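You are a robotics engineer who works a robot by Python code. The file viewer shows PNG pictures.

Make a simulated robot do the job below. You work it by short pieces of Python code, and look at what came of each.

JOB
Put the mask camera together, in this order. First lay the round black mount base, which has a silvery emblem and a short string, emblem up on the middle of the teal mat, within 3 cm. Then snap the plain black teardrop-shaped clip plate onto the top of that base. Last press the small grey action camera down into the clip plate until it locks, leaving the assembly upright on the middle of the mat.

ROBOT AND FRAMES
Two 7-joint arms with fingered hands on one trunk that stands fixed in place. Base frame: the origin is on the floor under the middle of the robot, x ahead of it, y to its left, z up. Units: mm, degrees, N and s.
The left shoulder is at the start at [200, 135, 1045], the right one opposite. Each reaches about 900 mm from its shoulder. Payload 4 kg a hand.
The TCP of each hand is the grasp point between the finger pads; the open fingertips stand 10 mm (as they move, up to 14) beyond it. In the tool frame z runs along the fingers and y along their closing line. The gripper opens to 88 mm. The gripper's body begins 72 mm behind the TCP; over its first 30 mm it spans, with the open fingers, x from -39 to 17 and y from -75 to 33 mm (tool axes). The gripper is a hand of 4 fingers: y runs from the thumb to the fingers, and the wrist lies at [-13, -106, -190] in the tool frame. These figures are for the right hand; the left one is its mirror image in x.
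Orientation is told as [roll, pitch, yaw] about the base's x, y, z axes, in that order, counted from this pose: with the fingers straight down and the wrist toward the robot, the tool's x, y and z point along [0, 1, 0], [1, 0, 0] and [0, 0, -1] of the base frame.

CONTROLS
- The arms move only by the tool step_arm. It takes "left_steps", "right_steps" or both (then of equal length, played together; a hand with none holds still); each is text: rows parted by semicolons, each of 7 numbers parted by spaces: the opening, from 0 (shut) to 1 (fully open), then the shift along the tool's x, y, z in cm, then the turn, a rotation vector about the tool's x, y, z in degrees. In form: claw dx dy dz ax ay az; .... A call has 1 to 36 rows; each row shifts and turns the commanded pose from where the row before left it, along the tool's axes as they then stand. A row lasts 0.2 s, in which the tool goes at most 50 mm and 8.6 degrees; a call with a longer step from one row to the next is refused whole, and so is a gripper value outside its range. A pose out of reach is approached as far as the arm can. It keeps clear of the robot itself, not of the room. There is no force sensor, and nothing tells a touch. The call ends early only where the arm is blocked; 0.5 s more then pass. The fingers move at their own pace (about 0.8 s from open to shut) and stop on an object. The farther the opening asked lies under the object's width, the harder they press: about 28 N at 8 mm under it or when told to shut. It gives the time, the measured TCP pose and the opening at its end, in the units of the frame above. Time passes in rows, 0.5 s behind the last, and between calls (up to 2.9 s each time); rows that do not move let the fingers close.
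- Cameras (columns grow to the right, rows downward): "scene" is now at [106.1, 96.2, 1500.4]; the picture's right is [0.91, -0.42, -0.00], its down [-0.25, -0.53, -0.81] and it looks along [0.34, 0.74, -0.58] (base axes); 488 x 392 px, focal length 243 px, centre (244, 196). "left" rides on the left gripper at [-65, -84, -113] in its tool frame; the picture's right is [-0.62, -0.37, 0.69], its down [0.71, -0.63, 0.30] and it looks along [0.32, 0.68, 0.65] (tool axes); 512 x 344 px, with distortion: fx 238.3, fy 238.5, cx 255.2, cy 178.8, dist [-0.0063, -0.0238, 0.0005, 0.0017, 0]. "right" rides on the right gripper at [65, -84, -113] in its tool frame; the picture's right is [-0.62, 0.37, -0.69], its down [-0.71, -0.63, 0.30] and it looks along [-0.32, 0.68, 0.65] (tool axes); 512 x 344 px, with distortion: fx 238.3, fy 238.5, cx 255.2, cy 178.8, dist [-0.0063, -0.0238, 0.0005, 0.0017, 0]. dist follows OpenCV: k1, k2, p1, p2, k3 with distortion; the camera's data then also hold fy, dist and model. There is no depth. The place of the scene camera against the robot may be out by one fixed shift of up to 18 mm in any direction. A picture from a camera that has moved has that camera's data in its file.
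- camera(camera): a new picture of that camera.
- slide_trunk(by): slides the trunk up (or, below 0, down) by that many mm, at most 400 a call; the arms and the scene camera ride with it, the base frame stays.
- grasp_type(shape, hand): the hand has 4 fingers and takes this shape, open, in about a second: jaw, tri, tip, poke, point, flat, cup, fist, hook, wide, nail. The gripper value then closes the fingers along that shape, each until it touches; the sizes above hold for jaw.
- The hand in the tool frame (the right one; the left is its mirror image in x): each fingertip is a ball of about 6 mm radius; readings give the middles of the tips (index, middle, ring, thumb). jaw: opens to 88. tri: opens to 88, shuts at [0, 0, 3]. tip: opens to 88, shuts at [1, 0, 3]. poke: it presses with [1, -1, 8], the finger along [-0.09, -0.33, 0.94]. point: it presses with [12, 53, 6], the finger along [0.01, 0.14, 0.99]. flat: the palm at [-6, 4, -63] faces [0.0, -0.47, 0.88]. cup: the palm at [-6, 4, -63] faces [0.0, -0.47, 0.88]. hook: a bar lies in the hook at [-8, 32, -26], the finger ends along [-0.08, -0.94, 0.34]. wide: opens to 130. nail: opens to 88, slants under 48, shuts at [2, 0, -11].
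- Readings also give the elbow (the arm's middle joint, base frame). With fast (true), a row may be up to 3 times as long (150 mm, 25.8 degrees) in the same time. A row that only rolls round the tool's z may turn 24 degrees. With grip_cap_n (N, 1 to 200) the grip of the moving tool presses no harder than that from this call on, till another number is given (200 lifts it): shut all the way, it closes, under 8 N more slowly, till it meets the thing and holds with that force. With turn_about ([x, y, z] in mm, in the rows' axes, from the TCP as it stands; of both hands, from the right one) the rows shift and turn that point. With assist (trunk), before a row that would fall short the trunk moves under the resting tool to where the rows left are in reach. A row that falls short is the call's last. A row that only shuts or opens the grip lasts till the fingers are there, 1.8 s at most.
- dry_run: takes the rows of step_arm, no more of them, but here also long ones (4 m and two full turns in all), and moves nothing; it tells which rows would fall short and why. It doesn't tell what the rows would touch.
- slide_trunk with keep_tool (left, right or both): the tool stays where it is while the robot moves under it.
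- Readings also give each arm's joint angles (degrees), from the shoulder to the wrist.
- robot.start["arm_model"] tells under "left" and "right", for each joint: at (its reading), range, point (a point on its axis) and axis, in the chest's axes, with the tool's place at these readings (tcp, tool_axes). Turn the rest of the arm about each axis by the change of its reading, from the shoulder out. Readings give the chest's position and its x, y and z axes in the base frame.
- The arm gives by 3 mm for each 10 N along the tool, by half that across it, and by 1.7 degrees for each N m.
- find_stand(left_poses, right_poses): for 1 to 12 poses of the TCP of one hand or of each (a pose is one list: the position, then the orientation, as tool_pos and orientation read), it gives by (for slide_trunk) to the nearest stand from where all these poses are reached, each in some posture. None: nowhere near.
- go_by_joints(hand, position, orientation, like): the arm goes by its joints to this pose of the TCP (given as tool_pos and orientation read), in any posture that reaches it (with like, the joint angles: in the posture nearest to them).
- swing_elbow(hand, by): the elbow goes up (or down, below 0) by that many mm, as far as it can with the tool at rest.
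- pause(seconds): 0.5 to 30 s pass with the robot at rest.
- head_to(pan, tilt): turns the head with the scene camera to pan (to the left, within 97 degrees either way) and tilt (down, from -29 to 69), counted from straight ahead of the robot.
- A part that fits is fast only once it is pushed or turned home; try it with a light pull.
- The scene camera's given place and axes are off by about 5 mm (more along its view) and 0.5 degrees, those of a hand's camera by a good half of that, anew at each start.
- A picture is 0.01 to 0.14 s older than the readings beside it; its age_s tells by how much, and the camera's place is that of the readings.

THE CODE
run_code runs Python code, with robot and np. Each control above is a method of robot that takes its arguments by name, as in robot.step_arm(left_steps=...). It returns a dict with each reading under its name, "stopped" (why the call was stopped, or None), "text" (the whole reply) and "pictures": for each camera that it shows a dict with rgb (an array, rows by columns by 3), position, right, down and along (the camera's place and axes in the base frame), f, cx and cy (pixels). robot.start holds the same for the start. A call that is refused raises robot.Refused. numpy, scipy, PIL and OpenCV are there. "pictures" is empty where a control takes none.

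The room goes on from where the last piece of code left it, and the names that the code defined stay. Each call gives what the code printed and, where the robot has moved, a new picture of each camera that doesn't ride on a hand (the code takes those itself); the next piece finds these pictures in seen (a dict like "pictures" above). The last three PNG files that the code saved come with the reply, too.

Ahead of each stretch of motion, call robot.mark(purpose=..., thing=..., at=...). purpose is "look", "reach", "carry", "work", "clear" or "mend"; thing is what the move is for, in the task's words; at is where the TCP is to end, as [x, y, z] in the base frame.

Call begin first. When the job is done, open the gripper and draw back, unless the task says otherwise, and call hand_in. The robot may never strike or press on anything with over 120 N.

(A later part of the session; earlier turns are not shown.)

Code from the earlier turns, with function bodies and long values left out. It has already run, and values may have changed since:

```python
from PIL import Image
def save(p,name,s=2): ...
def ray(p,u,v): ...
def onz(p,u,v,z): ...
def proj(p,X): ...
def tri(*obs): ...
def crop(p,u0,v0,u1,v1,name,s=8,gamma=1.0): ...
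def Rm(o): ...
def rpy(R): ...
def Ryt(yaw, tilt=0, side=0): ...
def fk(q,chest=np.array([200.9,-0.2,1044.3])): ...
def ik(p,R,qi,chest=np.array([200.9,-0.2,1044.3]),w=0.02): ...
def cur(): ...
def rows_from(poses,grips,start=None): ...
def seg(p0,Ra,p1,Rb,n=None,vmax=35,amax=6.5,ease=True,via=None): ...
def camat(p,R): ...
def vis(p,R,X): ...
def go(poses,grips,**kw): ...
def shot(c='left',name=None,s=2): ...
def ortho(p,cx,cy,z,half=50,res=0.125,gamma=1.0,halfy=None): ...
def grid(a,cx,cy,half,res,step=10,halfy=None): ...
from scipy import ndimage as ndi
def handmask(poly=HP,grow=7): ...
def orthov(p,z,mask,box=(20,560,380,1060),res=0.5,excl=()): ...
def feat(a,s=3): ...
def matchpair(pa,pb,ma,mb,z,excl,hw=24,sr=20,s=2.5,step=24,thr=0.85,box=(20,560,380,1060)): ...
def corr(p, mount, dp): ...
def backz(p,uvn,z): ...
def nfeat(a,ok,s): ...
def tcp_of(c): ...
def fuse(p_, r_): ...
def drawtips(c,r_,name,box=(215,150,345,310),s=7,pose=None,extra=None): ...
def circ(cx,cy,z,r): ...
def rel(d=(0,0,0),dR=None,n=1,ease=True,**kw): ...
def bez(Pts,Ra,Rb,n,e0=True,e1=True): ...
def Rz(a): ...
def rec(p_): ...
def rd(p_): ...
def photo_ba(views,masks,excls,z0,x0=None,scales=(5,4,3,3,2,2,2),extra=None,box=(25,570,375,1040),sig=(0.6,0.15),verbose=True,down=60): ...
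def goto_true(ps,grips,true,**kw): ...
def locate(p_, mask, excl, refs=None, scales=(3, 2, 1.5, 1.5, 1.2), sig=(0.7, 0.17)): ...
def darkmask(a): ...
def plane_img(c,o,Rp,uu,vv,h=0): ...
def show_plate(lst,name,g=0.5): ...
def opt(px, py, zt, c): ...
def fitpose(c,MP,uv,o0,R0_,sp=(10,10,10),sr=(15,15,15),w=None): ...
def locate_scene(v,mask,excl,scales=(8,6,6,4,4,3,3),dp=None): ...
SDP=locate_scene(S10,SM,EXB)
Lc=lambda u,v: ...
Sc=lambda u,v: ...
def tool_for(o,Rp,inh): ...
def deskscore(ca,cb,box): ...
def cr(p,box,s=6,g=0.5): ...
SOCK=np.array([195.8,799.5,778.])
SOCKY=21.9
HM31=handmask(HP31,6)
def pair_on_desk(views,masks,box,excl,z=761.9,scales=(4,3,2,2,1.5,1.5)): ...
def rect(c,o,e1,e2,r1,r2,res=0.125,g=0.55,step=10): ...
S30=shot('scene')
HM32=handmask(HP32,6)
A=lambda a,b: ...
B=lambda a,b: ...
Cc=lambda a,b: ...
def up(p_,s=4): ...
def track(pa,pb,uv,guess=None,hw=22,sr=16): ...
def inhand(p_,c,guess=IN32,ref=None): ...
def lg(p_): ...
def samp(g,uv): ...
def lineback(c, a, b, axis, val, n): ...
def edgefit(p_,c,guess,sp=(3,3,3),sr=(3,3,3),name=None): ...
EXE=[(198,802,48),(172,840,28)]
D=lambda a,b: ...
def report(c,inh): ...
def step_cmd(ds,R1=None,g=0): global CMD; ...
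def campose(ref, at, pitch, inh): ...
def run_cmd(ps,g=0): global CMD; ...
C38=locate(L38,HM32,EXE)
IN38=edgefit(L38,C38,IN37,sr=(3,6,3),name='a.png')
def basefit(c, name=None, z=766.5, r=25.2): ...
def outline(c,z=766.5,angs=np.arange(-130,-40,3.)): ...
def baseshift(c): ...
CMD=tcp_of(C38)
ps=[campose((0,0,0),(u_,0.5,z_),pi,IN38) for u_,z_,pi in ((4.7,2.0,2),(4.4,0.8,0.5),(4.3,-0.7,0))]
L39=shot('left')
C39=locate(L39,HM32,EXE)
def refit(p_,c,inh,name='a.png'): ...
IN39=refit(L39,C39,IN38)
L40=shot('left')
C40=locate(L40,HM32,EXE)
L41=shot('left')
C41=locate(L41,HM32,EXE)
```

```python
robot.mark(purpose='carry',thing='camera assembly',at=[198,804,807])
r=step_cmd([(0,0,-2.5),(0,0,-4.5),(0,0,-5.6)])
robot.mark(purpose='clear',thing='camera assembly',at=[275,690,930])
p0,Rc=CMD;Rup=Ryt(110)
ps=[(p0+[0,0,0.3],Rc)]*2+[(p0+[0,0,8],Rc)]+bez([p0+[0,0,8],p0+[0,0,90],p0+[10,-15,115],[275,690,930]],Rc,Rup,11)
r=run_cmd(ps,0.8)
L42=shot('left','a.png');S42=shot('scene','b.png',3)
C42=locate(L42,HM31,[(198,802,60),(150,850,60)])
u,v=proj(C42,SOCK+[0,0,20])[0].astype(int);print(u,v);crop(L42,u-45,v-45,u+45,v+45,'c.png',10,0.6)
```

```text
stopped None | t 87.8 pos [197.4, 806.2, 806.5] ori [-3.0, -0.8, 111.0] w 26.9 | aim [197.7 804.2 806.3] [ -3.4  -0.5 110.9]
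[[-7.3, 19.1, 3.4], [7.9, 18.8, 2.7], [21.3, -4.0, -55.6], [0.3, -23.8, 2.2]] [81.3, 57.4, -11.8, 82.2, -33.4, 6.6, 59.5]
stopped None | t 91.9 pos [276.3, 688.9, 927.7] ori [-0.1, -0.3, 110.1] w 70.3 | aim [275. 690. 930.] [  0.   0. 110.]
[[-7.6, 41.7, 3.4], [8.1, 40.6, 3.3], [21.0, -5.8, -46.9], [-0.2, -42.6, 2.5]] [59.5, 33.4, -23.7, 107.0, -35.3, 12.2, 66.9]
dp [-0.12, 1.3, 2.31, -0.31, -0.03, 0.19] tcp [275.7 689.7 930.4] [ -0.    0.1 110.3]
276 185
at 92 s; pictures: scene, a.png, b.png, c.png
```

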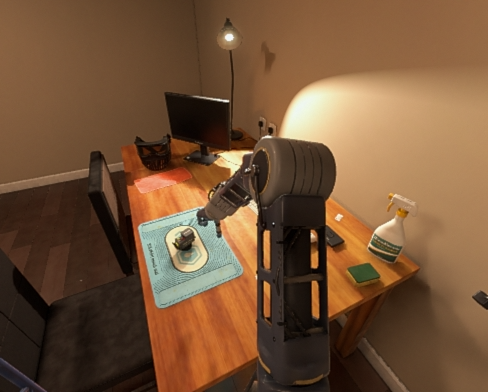

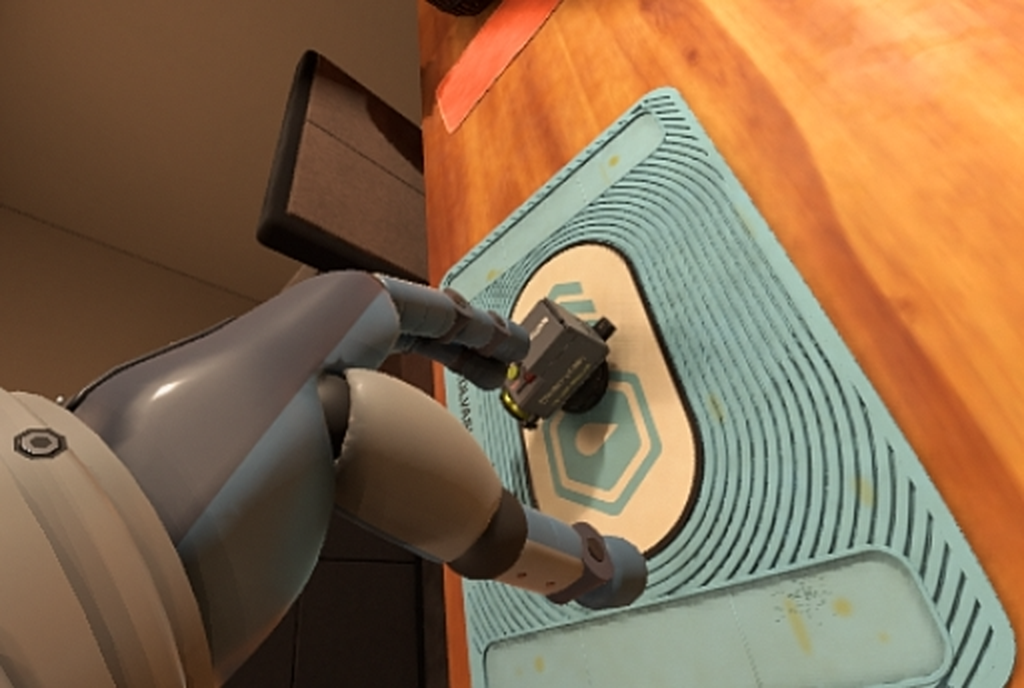

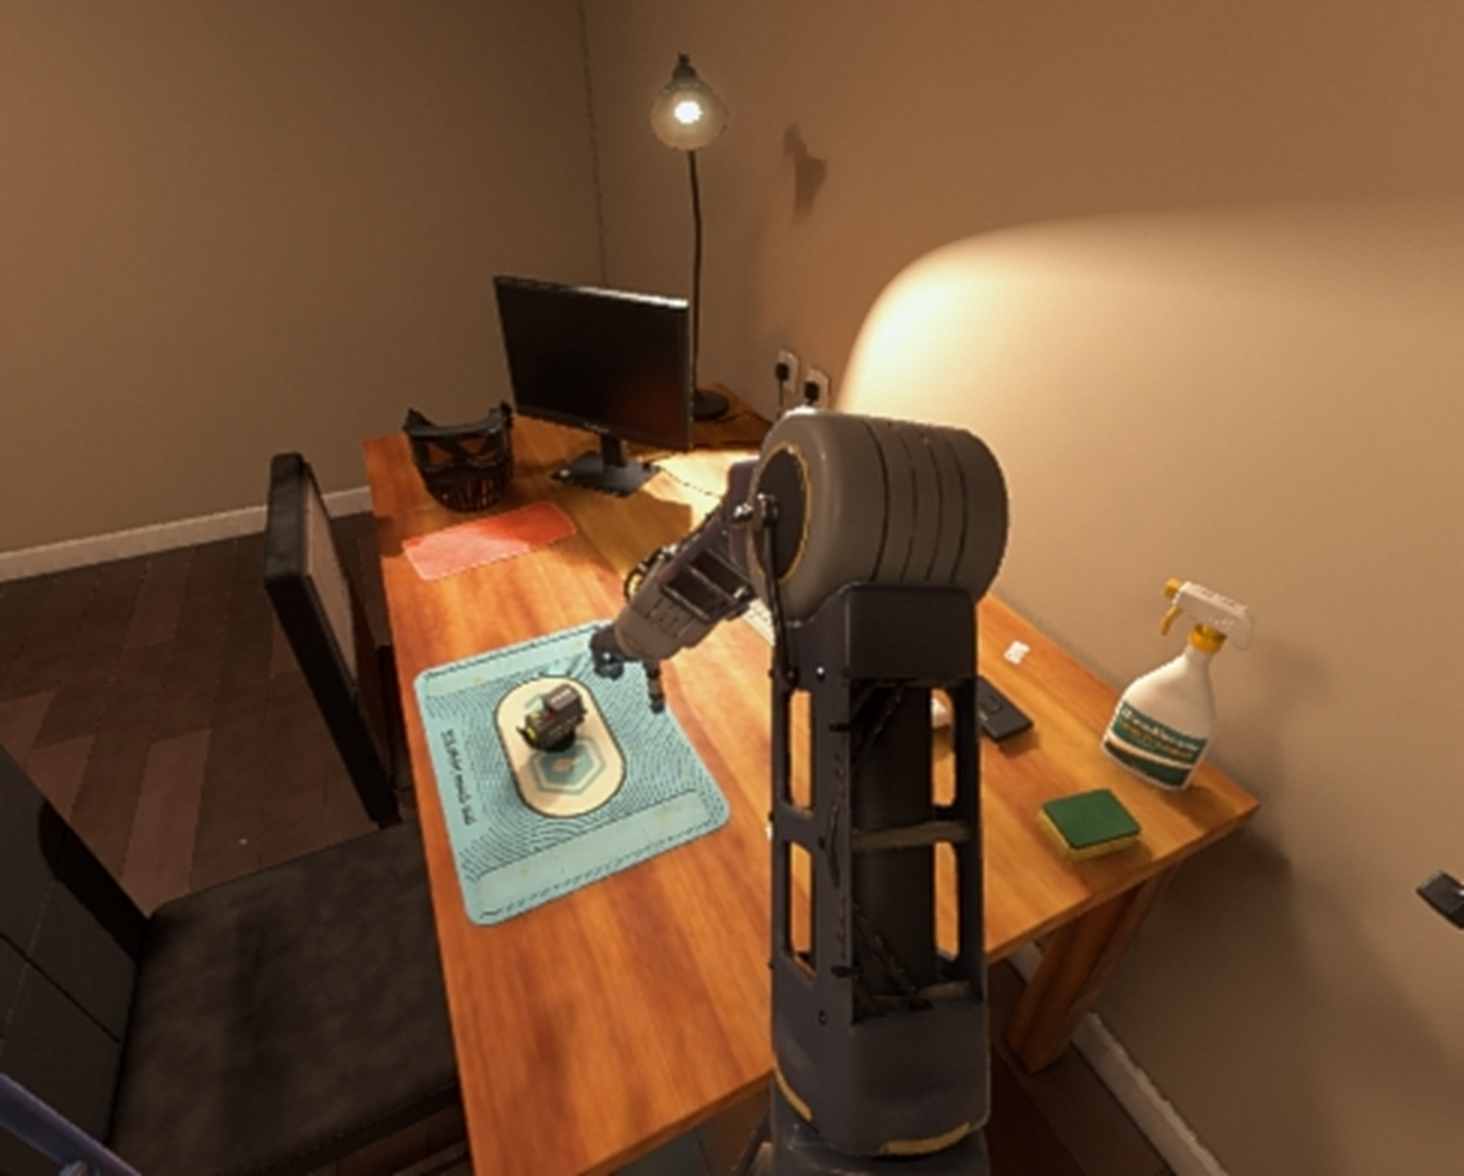

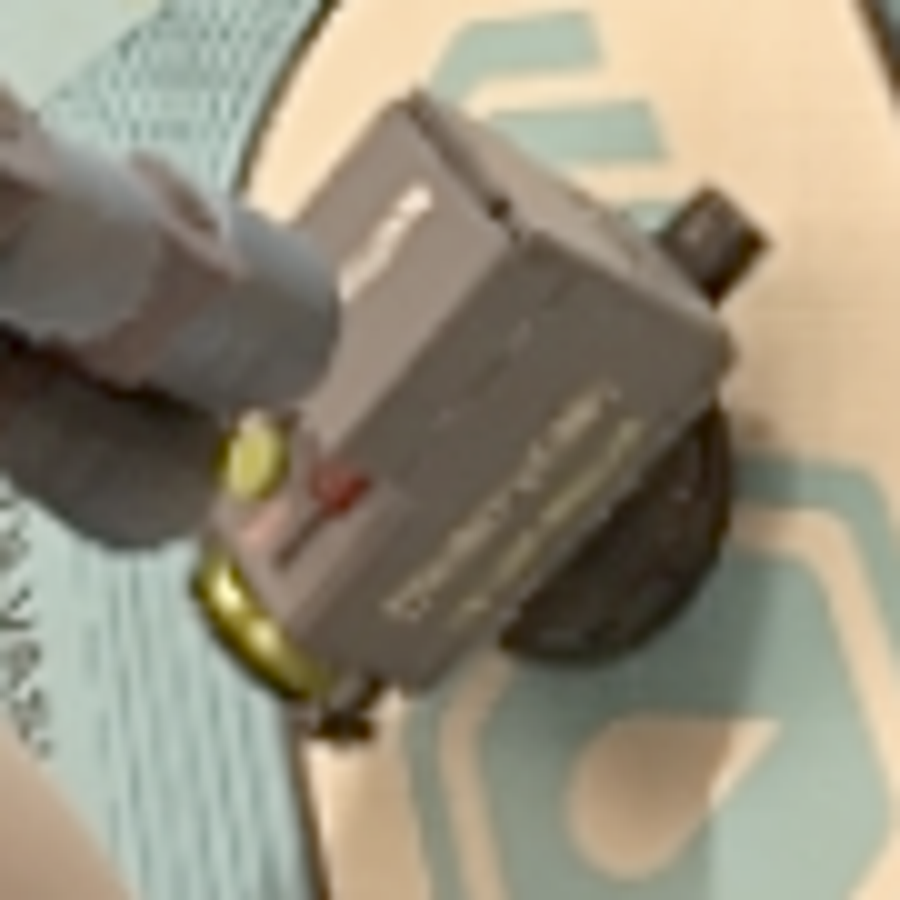

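```python
sh=baseshift(C42);bc=SOCK+Rz(SOCKY)@np.r_[sh,0]
A_,ok,X,Y=orthov(corr(S42,np.zeros(6),SDP),764.8,np.zeros((392,488),np.uint8),box=(10,540,390,1060))
A2,_,_,_=orthov(corr(S30,np.zeros(6),SDP),764.8,np.zeros((392,488),np.uint8),box=(10,540,390,1060))
m=ndi.binary_fill_holes(ndi.binary_closing(A2[...,2]>0.8*A2[...,0],iterations=6));lab,n=ndi.label(m);m=lab==np.argmax(np.bincount(lab.ravel())[1:])+1
mc=np.array([X[m].mean(),Y[m].mean()]);print('mat centre',mc,'area',m.sum()*0.25,'base',bc[:2],'off',np.linalg.norm(mc-bc[:2]))
Image.fromarray(np.hstack([A2,A_]).astype(np.uint8)).save('a.png')
```

```text
base shift u,v [0.35, 1.75] [-2.  -1.7 -1.7 -1.7  6.8 -1.7 -1.7 -1.8 -1.7 -1.8 -2.  -2.2 -2.1 -1.9
 -1.7 -1.4 -1.5 -1.4 -1.6 -1.6 -1.4 -1.2 -0.8 -1.2 -1.5 -1.5 -1.2 -1.2
 -1.4 -1.5]
mat centre [198.1 799.3] area 135696.25 base [195.5 801.3] off 3.2484163744622867
at 92 s; pictures: a.png
```

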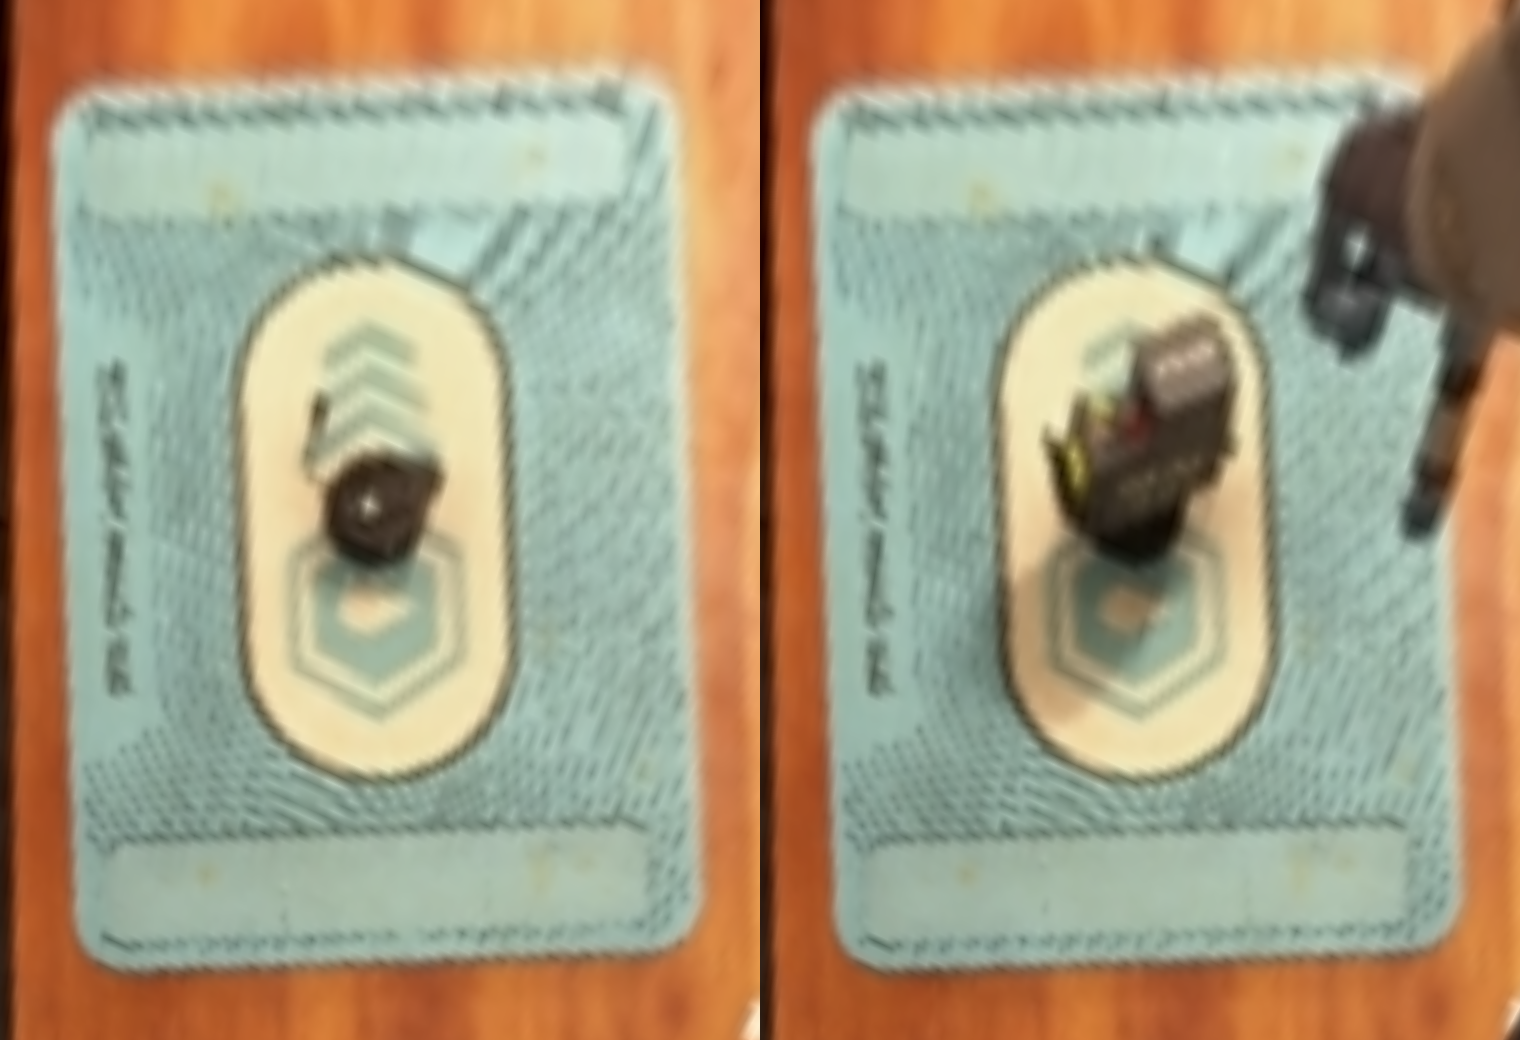

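Request:
hand_in()

```text
Handed in.
```

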